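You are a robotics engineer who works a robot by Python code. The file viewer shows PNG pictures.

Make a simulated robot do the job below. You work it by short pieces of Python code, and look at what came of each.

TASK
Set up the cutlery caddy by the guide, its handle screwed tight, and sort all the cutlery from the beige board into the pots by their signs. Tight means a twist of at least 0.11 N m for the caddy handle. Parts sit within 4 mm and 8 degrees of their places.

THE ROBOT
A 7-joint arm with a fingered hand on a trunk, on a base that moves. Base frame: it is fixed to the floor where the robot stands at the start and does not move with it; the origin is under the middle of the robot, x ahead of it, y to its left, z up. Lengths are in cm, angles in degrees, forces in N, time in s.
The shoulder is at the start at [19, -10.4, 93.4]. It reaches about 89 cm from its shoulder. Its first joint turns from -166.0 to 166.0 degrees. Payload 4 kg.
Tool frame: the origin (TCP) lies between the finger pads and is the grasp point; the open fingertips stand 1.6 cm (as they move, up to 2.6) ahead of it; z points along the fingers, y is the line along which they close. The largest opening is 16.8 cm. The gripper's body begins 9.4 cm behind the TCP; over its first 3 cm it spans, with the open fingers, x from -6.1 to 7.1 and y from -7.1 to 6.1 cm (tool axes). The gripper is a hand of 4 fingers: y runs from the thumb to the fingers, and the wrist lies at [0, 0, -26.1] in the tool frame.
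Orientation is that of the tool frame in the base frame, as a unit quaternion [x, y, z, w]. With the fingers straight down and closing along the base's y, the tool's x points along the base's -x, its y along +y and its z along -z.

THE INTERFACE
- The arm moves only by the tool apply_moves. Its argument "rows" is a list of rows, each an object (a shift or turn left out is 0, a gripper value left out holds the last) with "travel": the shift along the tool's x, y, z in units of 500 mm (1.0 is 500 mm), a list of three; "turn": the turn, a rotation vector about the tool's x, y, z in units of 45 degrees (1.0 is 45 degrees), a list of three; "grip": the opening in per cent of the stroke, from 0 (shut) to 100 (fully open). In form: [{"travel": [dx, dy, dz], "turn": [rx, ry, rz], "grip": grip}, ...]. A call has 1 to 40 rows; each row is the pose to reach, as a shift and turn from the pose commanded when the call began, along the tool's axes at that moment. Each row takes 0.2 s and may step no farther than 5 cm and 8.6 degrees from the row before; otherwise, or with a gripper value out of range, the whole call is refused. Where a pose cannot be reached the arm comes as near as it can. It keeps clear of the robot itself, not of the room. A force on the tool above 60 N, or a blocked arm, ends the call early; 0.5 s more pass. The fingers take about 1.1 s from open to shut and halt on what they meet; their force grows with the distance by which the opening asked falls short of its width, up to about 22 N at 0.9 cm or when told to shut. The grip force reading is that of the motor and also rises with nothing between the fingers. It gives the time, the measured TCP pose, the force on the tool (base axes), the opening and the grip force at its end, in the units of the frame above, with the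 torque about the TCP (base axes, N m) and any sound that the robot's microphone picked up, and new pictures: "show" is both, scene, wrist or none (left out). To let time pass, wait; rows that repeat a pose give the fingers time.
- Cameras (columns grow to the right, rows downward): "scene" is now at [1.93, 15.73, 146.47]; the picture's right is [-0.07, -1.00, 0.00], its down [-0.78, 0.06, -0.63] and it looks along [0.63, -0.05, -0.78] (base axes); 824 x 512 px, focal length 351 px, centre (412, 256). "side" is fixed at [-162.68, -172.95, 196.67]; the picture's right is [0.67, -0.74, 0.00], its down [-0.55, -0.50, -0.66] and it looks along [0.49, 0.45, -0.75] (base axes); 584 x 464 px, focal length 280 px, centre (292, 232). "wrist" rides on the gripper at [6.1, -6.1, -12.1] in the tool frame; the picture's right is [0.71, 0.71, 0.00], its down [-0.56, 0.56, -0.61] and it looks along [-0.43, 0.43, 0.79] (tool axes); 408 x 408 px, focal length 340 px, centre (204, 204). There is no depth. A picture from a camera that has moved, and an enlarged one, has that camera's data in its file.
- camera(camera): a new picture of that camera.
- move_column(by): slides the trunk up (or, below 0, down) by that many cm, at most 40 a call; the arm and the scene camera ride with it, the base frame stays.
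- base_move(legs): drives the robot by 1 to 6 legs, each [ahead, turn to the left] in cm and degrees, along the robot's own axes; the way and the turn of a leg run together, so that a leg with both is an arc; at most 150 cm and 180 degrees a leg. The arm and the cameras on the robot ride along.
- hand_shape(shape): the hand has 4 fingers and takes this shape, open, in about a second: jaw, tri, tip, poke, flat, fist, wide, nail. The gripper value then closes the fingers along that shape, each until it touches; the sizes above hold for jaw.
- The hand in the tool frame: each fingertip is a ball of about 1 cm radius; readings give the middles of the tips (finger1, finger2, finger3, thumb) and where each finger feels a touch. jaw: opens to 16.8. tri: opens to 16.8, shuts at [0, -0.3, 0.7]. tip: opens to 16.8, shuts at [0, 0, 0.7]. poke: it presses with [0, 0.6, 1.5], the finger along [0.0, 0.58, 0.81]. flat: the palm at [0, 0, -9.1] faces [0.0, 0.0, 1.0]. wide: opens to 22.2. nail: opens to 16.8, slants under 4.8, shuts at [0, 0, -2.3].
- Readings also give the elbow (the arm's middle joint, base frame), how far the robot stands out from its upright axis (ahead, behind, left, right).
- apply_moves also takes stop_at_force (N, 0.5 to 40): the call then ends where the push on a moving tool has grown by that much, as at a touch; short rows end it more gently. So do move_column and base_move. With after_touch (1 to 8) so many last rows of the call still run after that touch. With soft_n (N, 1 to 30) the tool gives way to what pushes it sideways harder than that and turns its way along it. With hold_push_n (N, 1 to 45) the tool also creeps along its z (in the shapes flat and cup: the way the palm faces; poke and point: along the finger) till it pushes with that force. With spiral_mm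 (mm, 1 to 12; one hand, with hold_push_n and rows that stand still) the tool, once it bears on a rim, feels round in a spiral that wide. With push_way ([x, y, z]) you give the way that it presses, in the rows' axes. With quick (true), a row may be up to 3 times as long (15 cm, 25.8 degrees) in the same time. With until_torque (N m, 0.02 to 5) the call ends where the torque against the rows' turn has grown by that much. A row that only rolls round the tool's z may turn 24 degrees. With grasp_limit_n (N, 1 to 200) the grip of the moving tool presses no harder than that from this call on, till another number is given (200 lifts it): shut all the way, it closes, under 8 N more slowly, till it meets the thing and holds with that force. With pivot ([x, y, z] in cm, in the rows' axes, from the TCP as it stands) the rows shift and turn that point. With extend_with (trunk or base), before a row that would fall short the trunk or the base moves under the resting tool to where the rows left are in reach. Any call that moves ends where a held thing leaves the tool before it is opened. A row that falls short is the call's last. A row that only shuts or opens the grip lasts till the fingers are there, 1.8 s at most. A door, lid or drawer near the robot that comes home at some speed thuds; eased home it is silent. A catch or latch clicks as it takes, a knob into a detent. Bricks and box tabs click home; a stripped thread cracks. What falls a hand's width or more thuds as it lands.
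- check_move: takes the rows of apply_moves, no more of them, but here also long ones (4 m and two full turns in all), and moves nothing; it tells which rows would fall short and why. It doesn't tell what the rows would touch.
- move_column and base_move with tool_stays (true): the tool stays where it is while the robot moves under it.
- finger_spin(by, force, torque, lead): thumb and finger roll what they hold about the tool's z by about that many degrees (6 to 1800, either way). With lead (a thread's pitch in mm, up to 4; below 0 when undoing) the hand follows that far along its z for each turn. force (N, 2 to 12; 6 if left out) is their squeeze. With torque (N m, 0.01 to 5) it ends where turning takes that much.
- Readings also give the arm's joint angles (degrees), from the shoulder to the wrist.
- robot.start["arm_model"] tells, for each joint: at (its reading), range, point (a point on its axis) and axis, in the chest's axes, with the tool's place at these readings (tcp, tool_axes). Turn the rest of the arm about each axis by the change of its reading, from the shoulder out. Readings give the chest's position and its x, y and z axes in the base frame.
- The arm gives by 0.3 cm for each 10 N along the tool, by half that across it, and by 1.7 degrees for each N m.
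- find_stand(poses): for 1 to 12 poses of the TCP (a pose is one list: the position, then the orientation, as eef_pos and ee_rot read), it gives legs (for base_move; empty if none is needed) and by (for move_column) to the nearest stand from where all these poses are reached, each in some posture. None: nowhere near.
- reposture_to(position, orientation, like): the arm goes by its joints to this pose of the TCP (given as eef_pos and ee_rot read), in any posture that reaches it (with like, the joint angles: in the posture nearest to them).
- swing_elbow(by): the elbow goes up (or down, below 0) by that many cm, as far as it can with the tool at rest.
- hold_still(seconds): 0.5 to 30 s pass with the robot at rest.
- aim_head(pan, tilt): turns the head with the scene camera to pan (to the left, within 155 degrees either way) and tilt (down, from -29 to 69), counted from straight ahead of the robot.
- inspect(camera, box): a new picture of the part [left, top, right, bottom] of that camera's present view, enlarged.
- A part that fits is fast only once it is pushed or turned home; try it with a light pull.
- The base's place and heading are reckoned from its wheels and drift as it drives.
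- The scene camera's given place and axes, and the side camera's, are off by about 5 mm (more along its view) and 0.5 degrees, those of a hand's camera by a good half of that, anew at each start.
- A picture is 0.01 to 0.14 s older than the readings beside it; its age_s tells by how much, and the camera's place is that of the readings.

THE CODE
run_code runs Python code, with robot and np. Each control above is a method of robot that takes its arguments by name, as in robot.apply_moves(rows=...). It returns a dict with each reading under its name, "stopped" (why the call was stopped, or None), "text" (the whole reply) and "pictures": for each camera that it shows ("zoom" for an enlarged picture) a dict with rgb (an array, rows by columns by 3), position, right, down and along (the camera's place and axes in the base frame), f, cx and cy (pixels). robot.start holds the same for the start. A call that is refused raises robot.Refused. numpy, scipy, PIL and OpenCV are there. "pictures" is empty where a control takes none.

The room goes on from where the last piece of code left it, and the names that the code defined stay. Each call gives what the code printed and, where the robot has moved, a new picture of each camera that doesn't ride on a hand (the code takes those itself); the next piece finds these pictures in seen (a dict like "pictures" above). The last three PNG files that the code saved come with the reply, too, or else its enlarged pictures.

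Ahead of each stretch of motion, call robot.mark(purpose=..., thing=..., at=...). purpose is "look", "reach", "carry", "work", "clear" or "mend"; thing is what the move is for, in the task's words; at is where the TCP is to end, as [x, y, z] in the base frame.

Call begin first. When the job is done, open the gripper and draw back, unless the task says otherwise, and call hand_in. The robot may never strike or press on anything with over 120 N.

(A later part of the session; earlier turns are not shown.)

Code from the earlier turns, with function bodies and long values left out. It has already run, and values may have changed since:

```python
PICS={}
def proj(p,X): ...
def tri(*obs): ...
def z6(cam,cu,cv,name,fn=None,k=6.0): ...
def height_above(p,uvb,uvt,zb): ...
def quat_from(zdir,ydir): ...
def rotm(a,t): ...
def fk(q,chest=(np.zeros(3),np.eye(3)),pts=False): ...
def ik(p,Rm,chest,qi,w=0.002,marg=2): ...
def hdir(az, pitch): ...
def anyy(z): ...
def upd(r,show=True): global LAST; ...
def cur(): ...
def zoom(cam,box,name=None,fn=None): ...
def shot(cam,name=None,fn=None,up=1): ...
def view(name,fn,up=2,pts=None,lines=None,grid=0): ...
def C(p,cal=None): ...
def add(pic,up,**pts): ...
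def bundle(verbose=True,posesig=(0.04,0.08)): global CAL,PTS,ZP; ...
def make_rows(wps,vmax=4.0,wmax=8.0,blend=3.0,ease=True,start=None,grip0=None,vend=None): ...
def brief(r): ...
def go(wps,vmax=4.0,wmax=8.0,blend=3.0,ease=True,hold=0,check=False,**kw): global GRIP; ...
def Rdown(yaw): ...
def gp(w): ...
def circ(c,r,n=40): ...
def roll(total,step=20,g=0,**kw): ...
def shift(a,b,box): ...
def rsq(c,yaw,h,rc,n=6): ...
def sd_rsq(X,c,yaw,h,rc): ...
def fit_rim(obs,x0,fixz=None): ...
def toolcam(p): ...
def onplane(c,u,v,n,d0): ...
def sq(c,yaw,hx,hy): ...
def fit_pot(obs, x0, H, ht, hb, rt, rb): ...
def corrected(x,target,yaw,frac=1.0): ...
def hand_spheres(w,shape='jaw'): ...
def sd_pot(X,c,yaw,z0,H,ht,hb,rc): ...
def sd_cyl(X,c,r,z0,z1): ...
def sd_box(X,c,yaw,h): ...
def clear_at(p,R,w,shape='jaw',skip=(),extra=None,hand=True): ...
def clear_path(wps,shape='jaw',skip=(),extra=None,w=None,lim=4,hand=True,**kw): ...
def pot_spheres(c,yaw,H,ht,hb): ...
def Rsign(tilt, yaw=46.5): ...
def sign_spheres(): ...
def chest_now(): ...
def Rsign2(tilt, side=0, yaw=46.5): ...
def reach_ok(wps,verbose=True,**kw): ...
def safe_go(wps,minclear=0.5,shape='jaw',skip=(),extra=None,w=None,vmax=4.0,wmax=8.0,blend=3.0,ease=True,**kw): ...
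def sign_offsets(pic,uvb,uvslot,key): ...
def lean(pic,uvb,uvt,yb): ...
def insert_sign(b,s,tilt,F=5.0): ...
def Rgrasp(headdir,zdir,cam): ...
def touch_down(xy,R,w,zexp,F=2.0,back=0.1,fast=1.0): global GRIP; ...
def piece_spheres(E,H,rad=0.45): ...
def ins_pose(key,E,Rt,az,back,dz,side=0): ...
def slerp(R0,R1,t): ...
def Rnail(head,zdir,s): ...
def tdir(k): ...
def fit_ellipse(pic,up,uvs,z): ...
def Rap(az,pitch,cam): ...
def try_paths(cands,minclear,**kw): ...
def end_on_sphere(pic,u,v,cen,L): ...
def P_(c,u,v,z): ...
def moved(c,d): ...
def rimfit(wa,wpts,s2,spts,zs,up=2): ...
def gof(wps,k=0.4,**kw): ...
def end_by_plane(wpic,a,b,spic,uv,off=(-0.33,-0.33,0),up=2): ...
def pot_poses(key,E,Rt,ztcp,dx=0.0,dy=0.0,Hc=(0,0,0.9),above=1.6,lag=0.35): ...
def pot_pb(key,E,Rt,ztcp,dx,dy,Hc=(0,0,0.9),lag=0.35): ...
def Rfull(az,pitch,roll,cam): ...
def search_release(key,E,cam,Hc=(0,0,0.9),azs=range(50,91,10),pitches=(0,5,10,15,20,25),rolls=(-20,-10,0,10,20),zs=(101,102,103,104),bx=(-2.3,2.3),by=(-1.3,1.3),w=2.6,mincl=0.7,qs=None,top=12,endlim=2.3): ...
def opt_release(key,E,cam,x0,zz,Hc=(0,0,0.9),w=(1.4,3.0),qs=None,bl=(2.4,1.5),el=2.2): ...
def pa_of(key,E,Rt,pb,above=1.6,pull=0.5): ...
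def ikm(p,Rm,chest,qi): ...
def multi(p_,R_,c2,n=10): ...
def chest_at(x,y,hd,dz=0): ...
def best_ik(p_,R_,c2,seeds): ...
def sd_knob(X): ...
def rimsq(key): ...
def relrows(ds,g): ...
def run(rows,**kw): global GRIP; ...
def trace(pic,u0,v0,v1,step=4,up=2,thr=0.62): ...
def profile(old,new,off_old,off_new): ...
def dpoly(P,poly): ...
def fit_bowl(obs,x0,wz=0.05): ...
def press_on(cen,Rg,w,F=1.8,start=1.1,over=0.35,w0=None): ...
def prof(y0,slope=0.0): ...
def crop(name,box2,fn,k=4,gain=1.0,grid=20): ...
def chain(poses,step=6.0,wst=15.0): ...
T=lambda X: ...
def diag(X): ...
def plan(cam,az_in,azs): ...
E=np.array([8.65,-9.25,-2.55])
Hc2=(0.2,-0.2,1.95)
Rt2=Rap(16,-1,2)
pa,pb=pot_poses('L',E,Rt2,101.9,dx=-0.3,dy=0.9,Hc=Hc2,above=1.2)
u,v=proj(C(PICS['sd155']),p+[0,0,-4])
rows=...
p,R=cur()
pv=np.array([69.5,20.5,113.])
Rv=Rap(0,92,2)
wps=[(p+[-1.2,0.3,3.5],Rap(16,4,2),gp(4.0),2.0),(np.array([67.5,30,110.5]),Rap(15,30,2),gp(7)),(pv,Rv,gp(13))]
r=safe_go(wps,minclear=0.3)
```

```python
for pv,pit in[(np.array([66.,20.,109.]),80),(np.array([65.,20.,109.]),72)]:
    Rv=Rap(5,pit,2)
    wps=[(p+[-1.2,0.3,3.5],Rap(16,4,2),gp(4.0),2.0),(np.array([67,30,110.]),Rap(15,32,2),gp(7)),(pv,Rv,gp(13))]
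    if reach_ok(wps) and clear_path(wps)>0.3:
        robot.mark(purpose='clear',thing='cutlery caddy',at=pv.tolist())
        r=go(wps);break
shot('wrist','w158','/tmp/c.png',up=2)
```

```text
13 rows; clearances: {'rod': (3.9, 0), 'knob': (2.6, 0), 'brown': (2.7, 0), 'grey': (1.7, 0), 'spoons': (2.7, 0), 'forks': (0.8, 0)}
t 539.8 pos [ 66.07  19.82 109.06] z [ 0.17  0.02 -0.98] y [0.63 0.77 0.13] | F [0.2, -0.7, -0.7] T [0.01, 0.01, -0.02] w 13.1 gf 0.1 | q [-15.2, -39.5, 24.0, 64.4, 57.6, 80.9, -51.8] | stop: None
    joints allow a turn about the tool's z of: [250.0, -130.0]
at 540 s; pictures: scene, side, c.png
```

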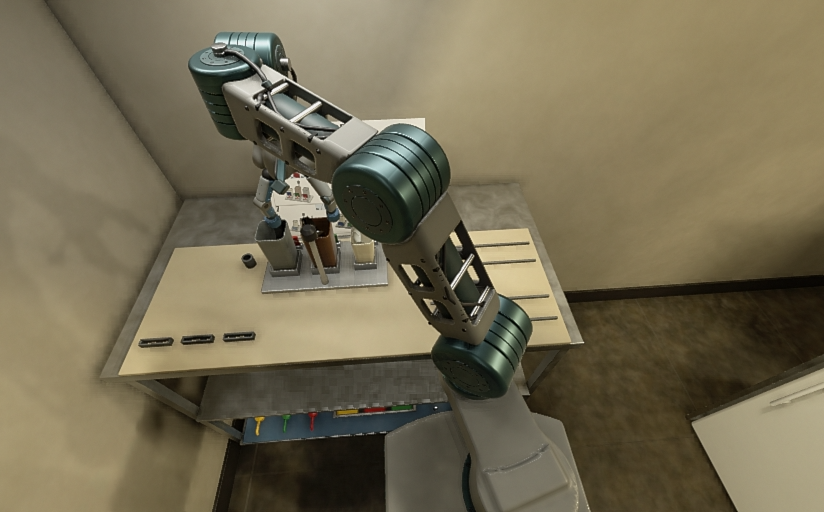

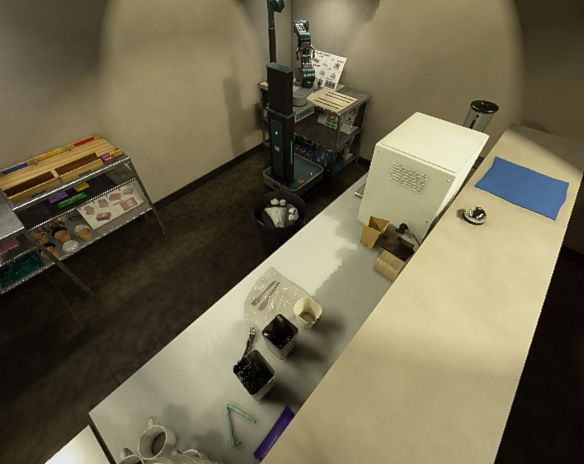

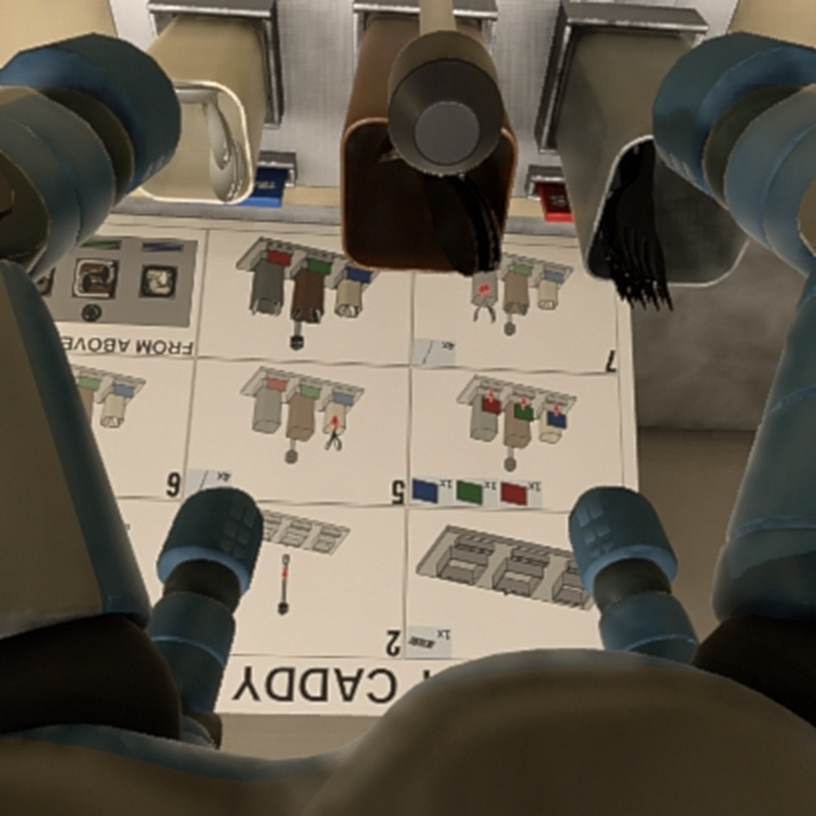

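```python
z6('wrist',320,110,'w158g',k=4);crop('w158g',(0,0,816,816),'/tmp/a.png',k=1,gain=2.2,grid=1000)
z6('wrist',215,95,'w158b',k=4);crop('w158b',(0,0,816,816),'/tmp/b.png',k=1,gain=2.2,grid=1000)
z6('wrist',110,70,'w158c',k=4);crop('w158c',(0,0,816,816),'/tmp/c.png',k=1,gain=1.0,grid=1000)
```

```text
at 540 s; pictures: a.png, b.png, c.png
```

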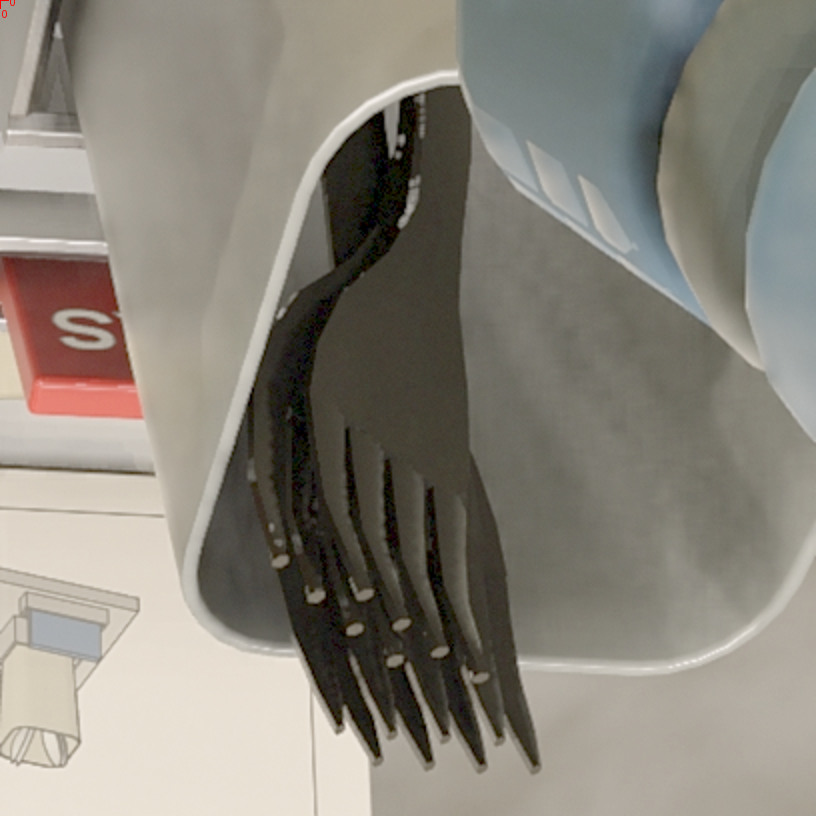

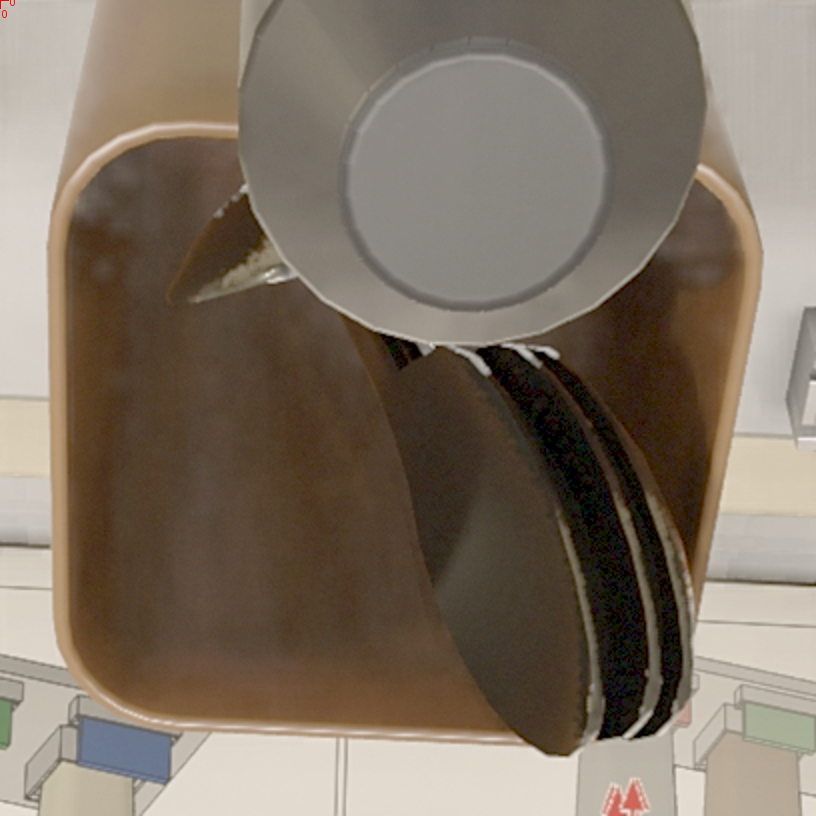

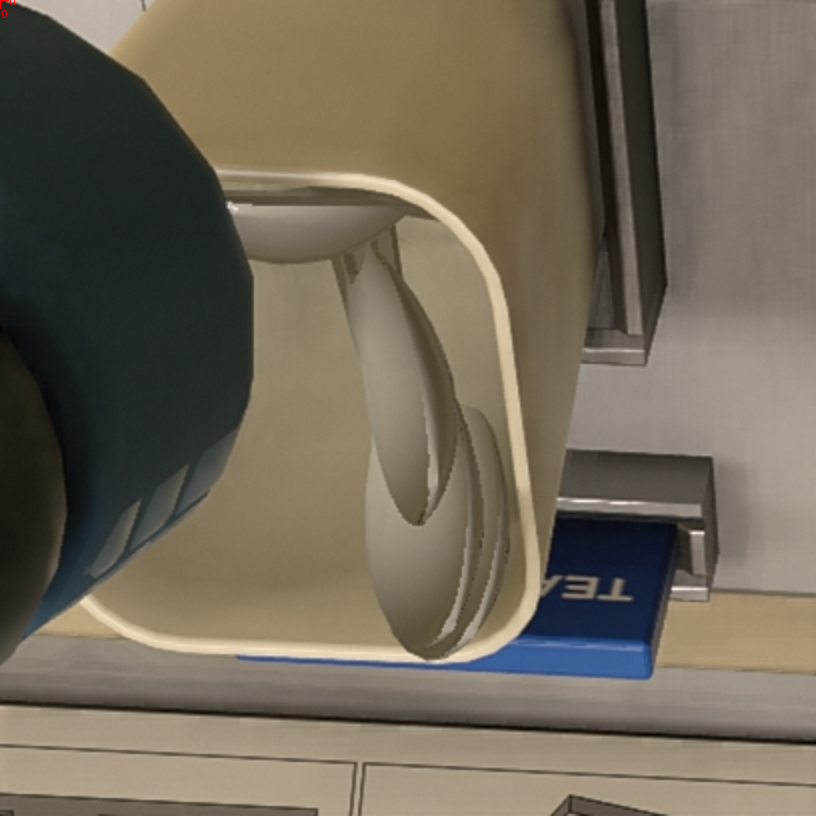

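```python
p,R=cur()
pe=np.array([58.,-14.,106.])
wps=[(np.array([63,8,109.5]),Rap(2,80,2),gp(15)),(pe,Rap(-5,82,2),100)]
robot.mark(purpose='clear',thing='cutlery caddy',at=pe.tolist())
r=safe_go(wps,minclear=1.0)
z6('scene',322,252,'s159z',k=5);view('s159z','/tmp/a.png',up=2)
shot('scene','s159','/tmp/b.png',up=2)
z6('side',310,92,'sd159',k=6);view('sd159','/tmp/c.png',up=2)
```

```text
10 rows; clearances: {}
t 542.3 pos [ 57.83 -13.78 105.67] z [ 0.13 -0.01 -0.99] y [0.76 0.64 0.09] | F [-0.1, -0.1, 0.3] T [-0.03, -0.01, 0.01] w 16.8 gf 0.1 | q [112.2, -136.4, 30.7, 60.9, 26.2, 80.7, -40.4] | stop: None
    joints allow a turn about the tool's z of: [210.0, -150.0]
at 542 s; pictures: scene, side, a.png, b.png, c.png
```

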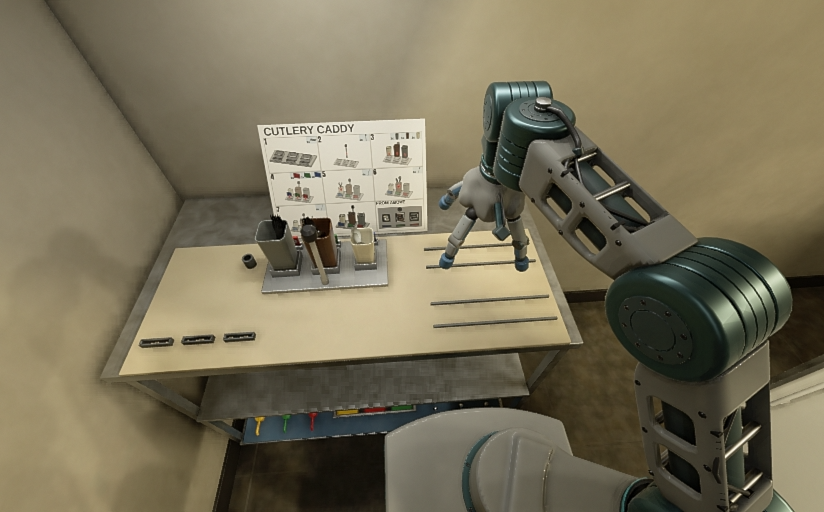

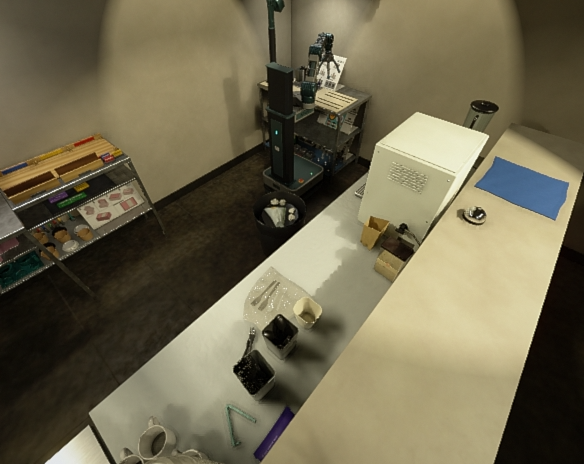

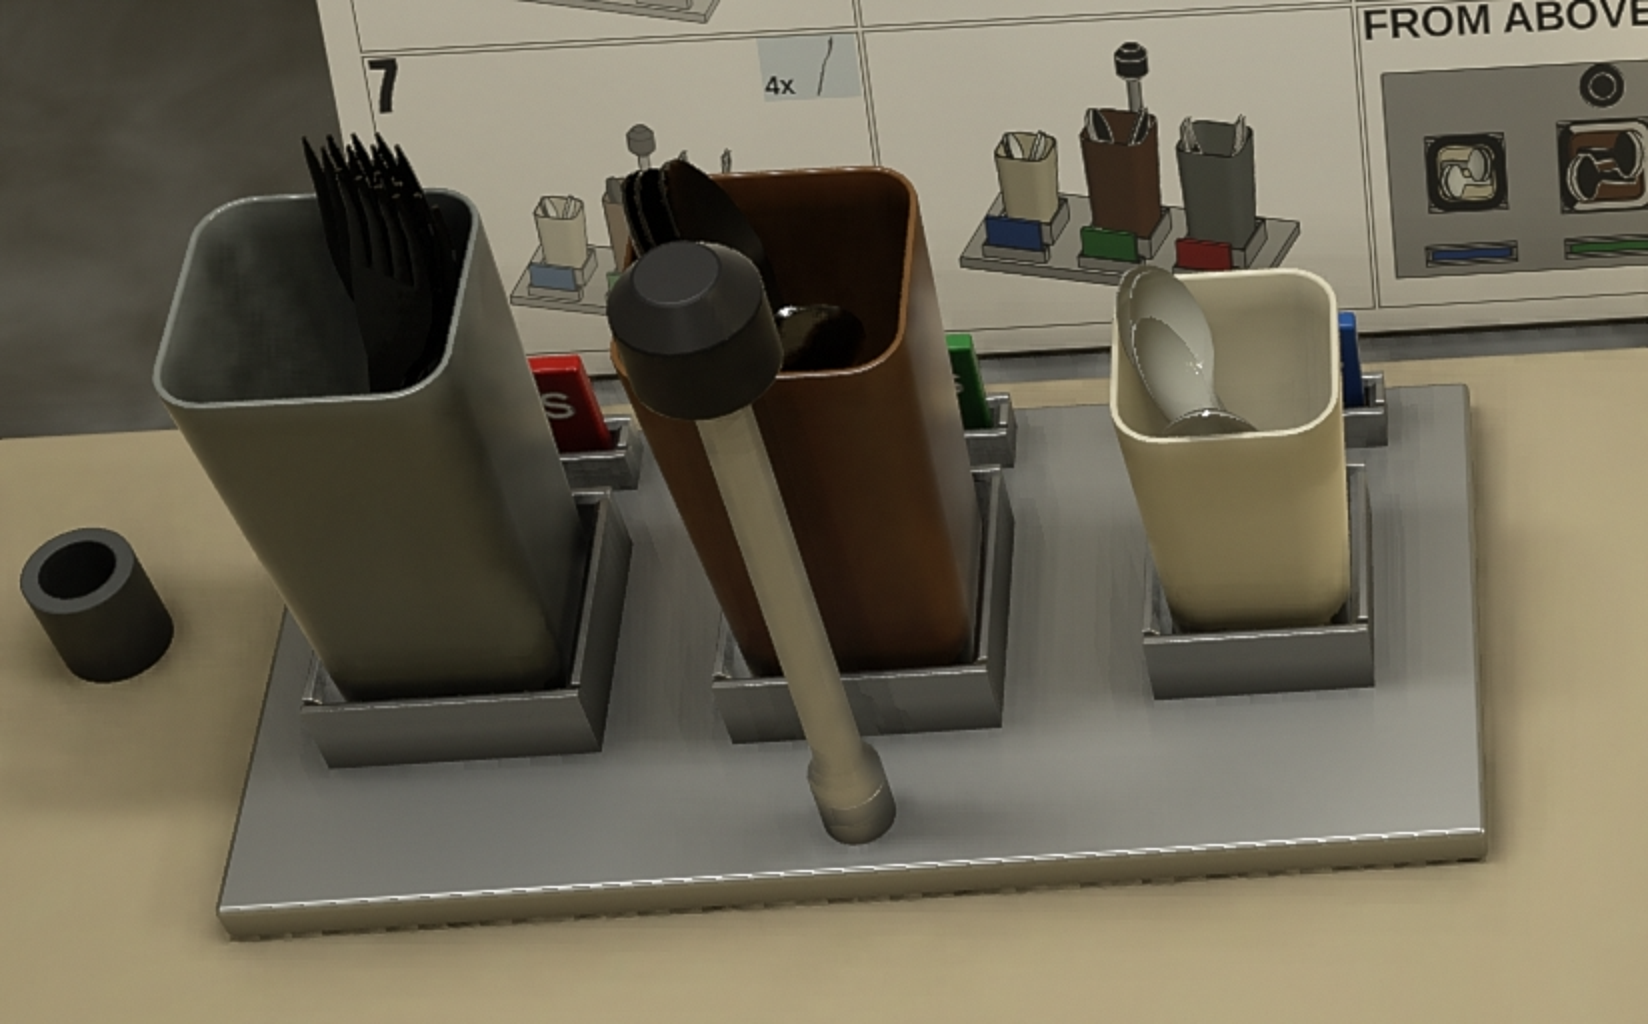

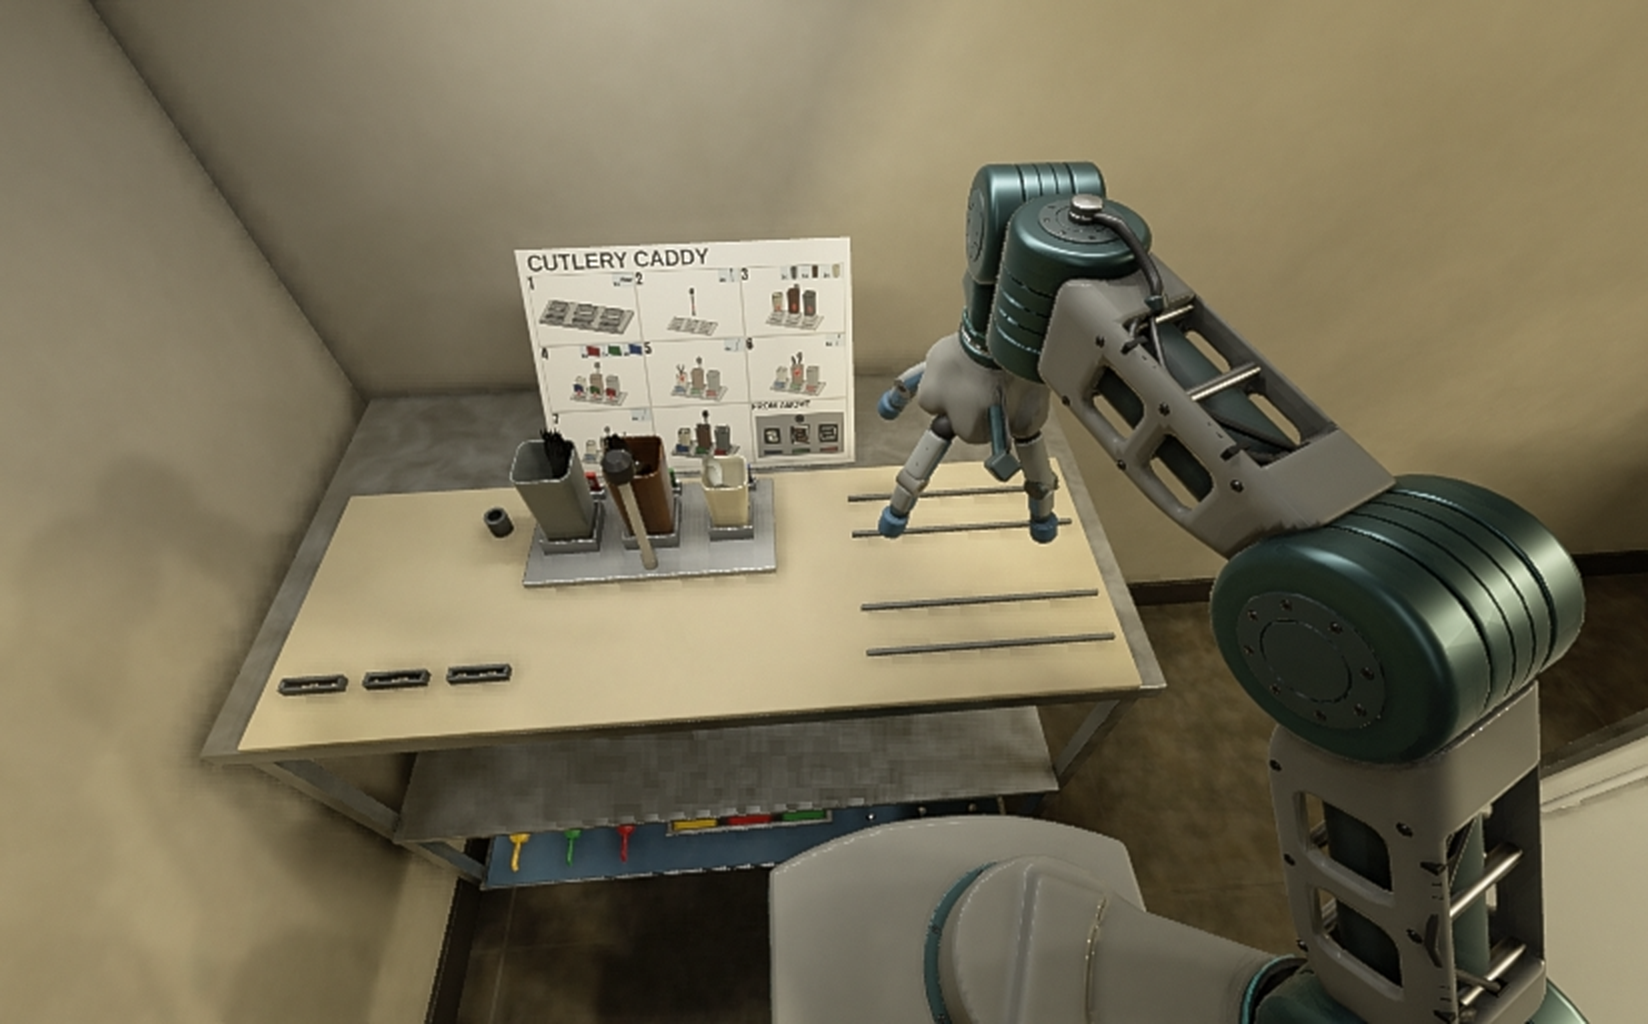

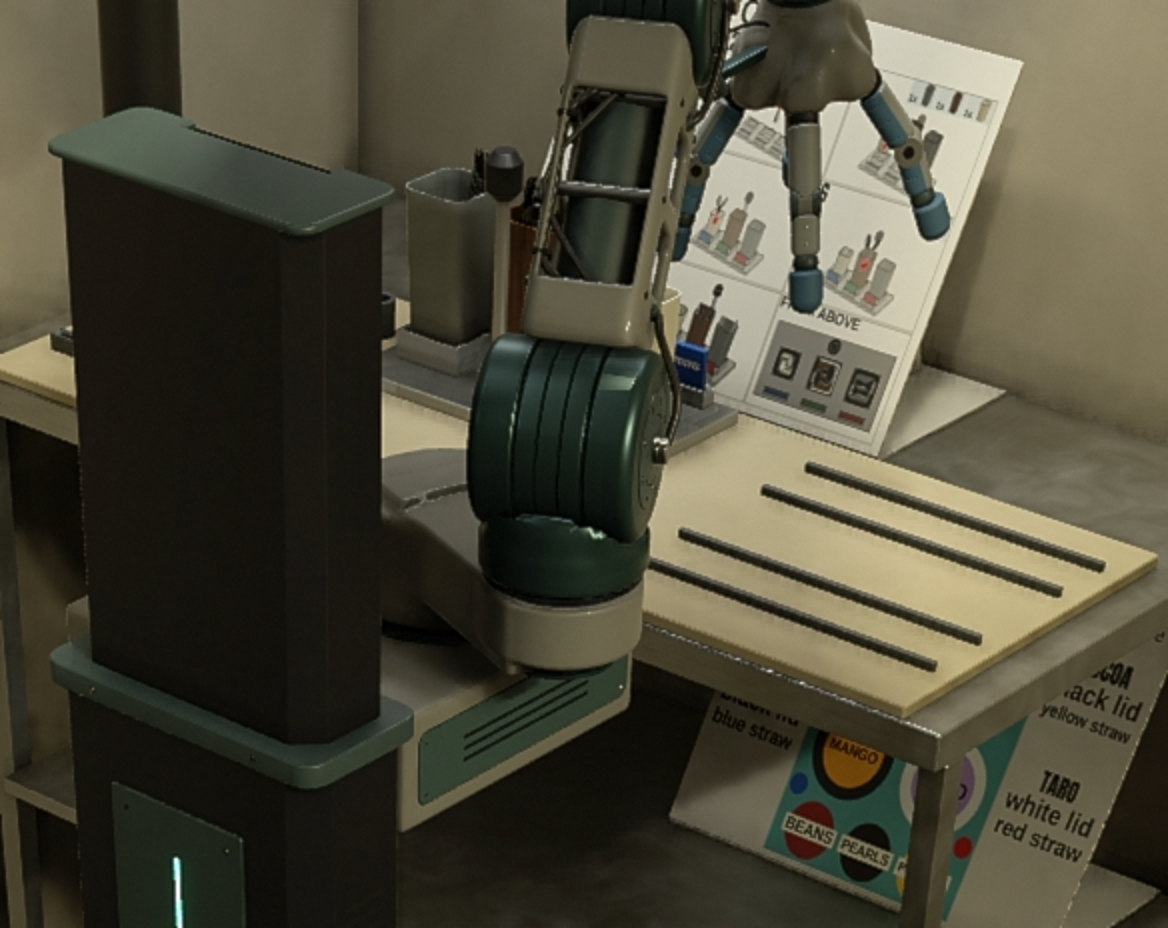

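Request:
hand_in()

```text
Handed in.
```

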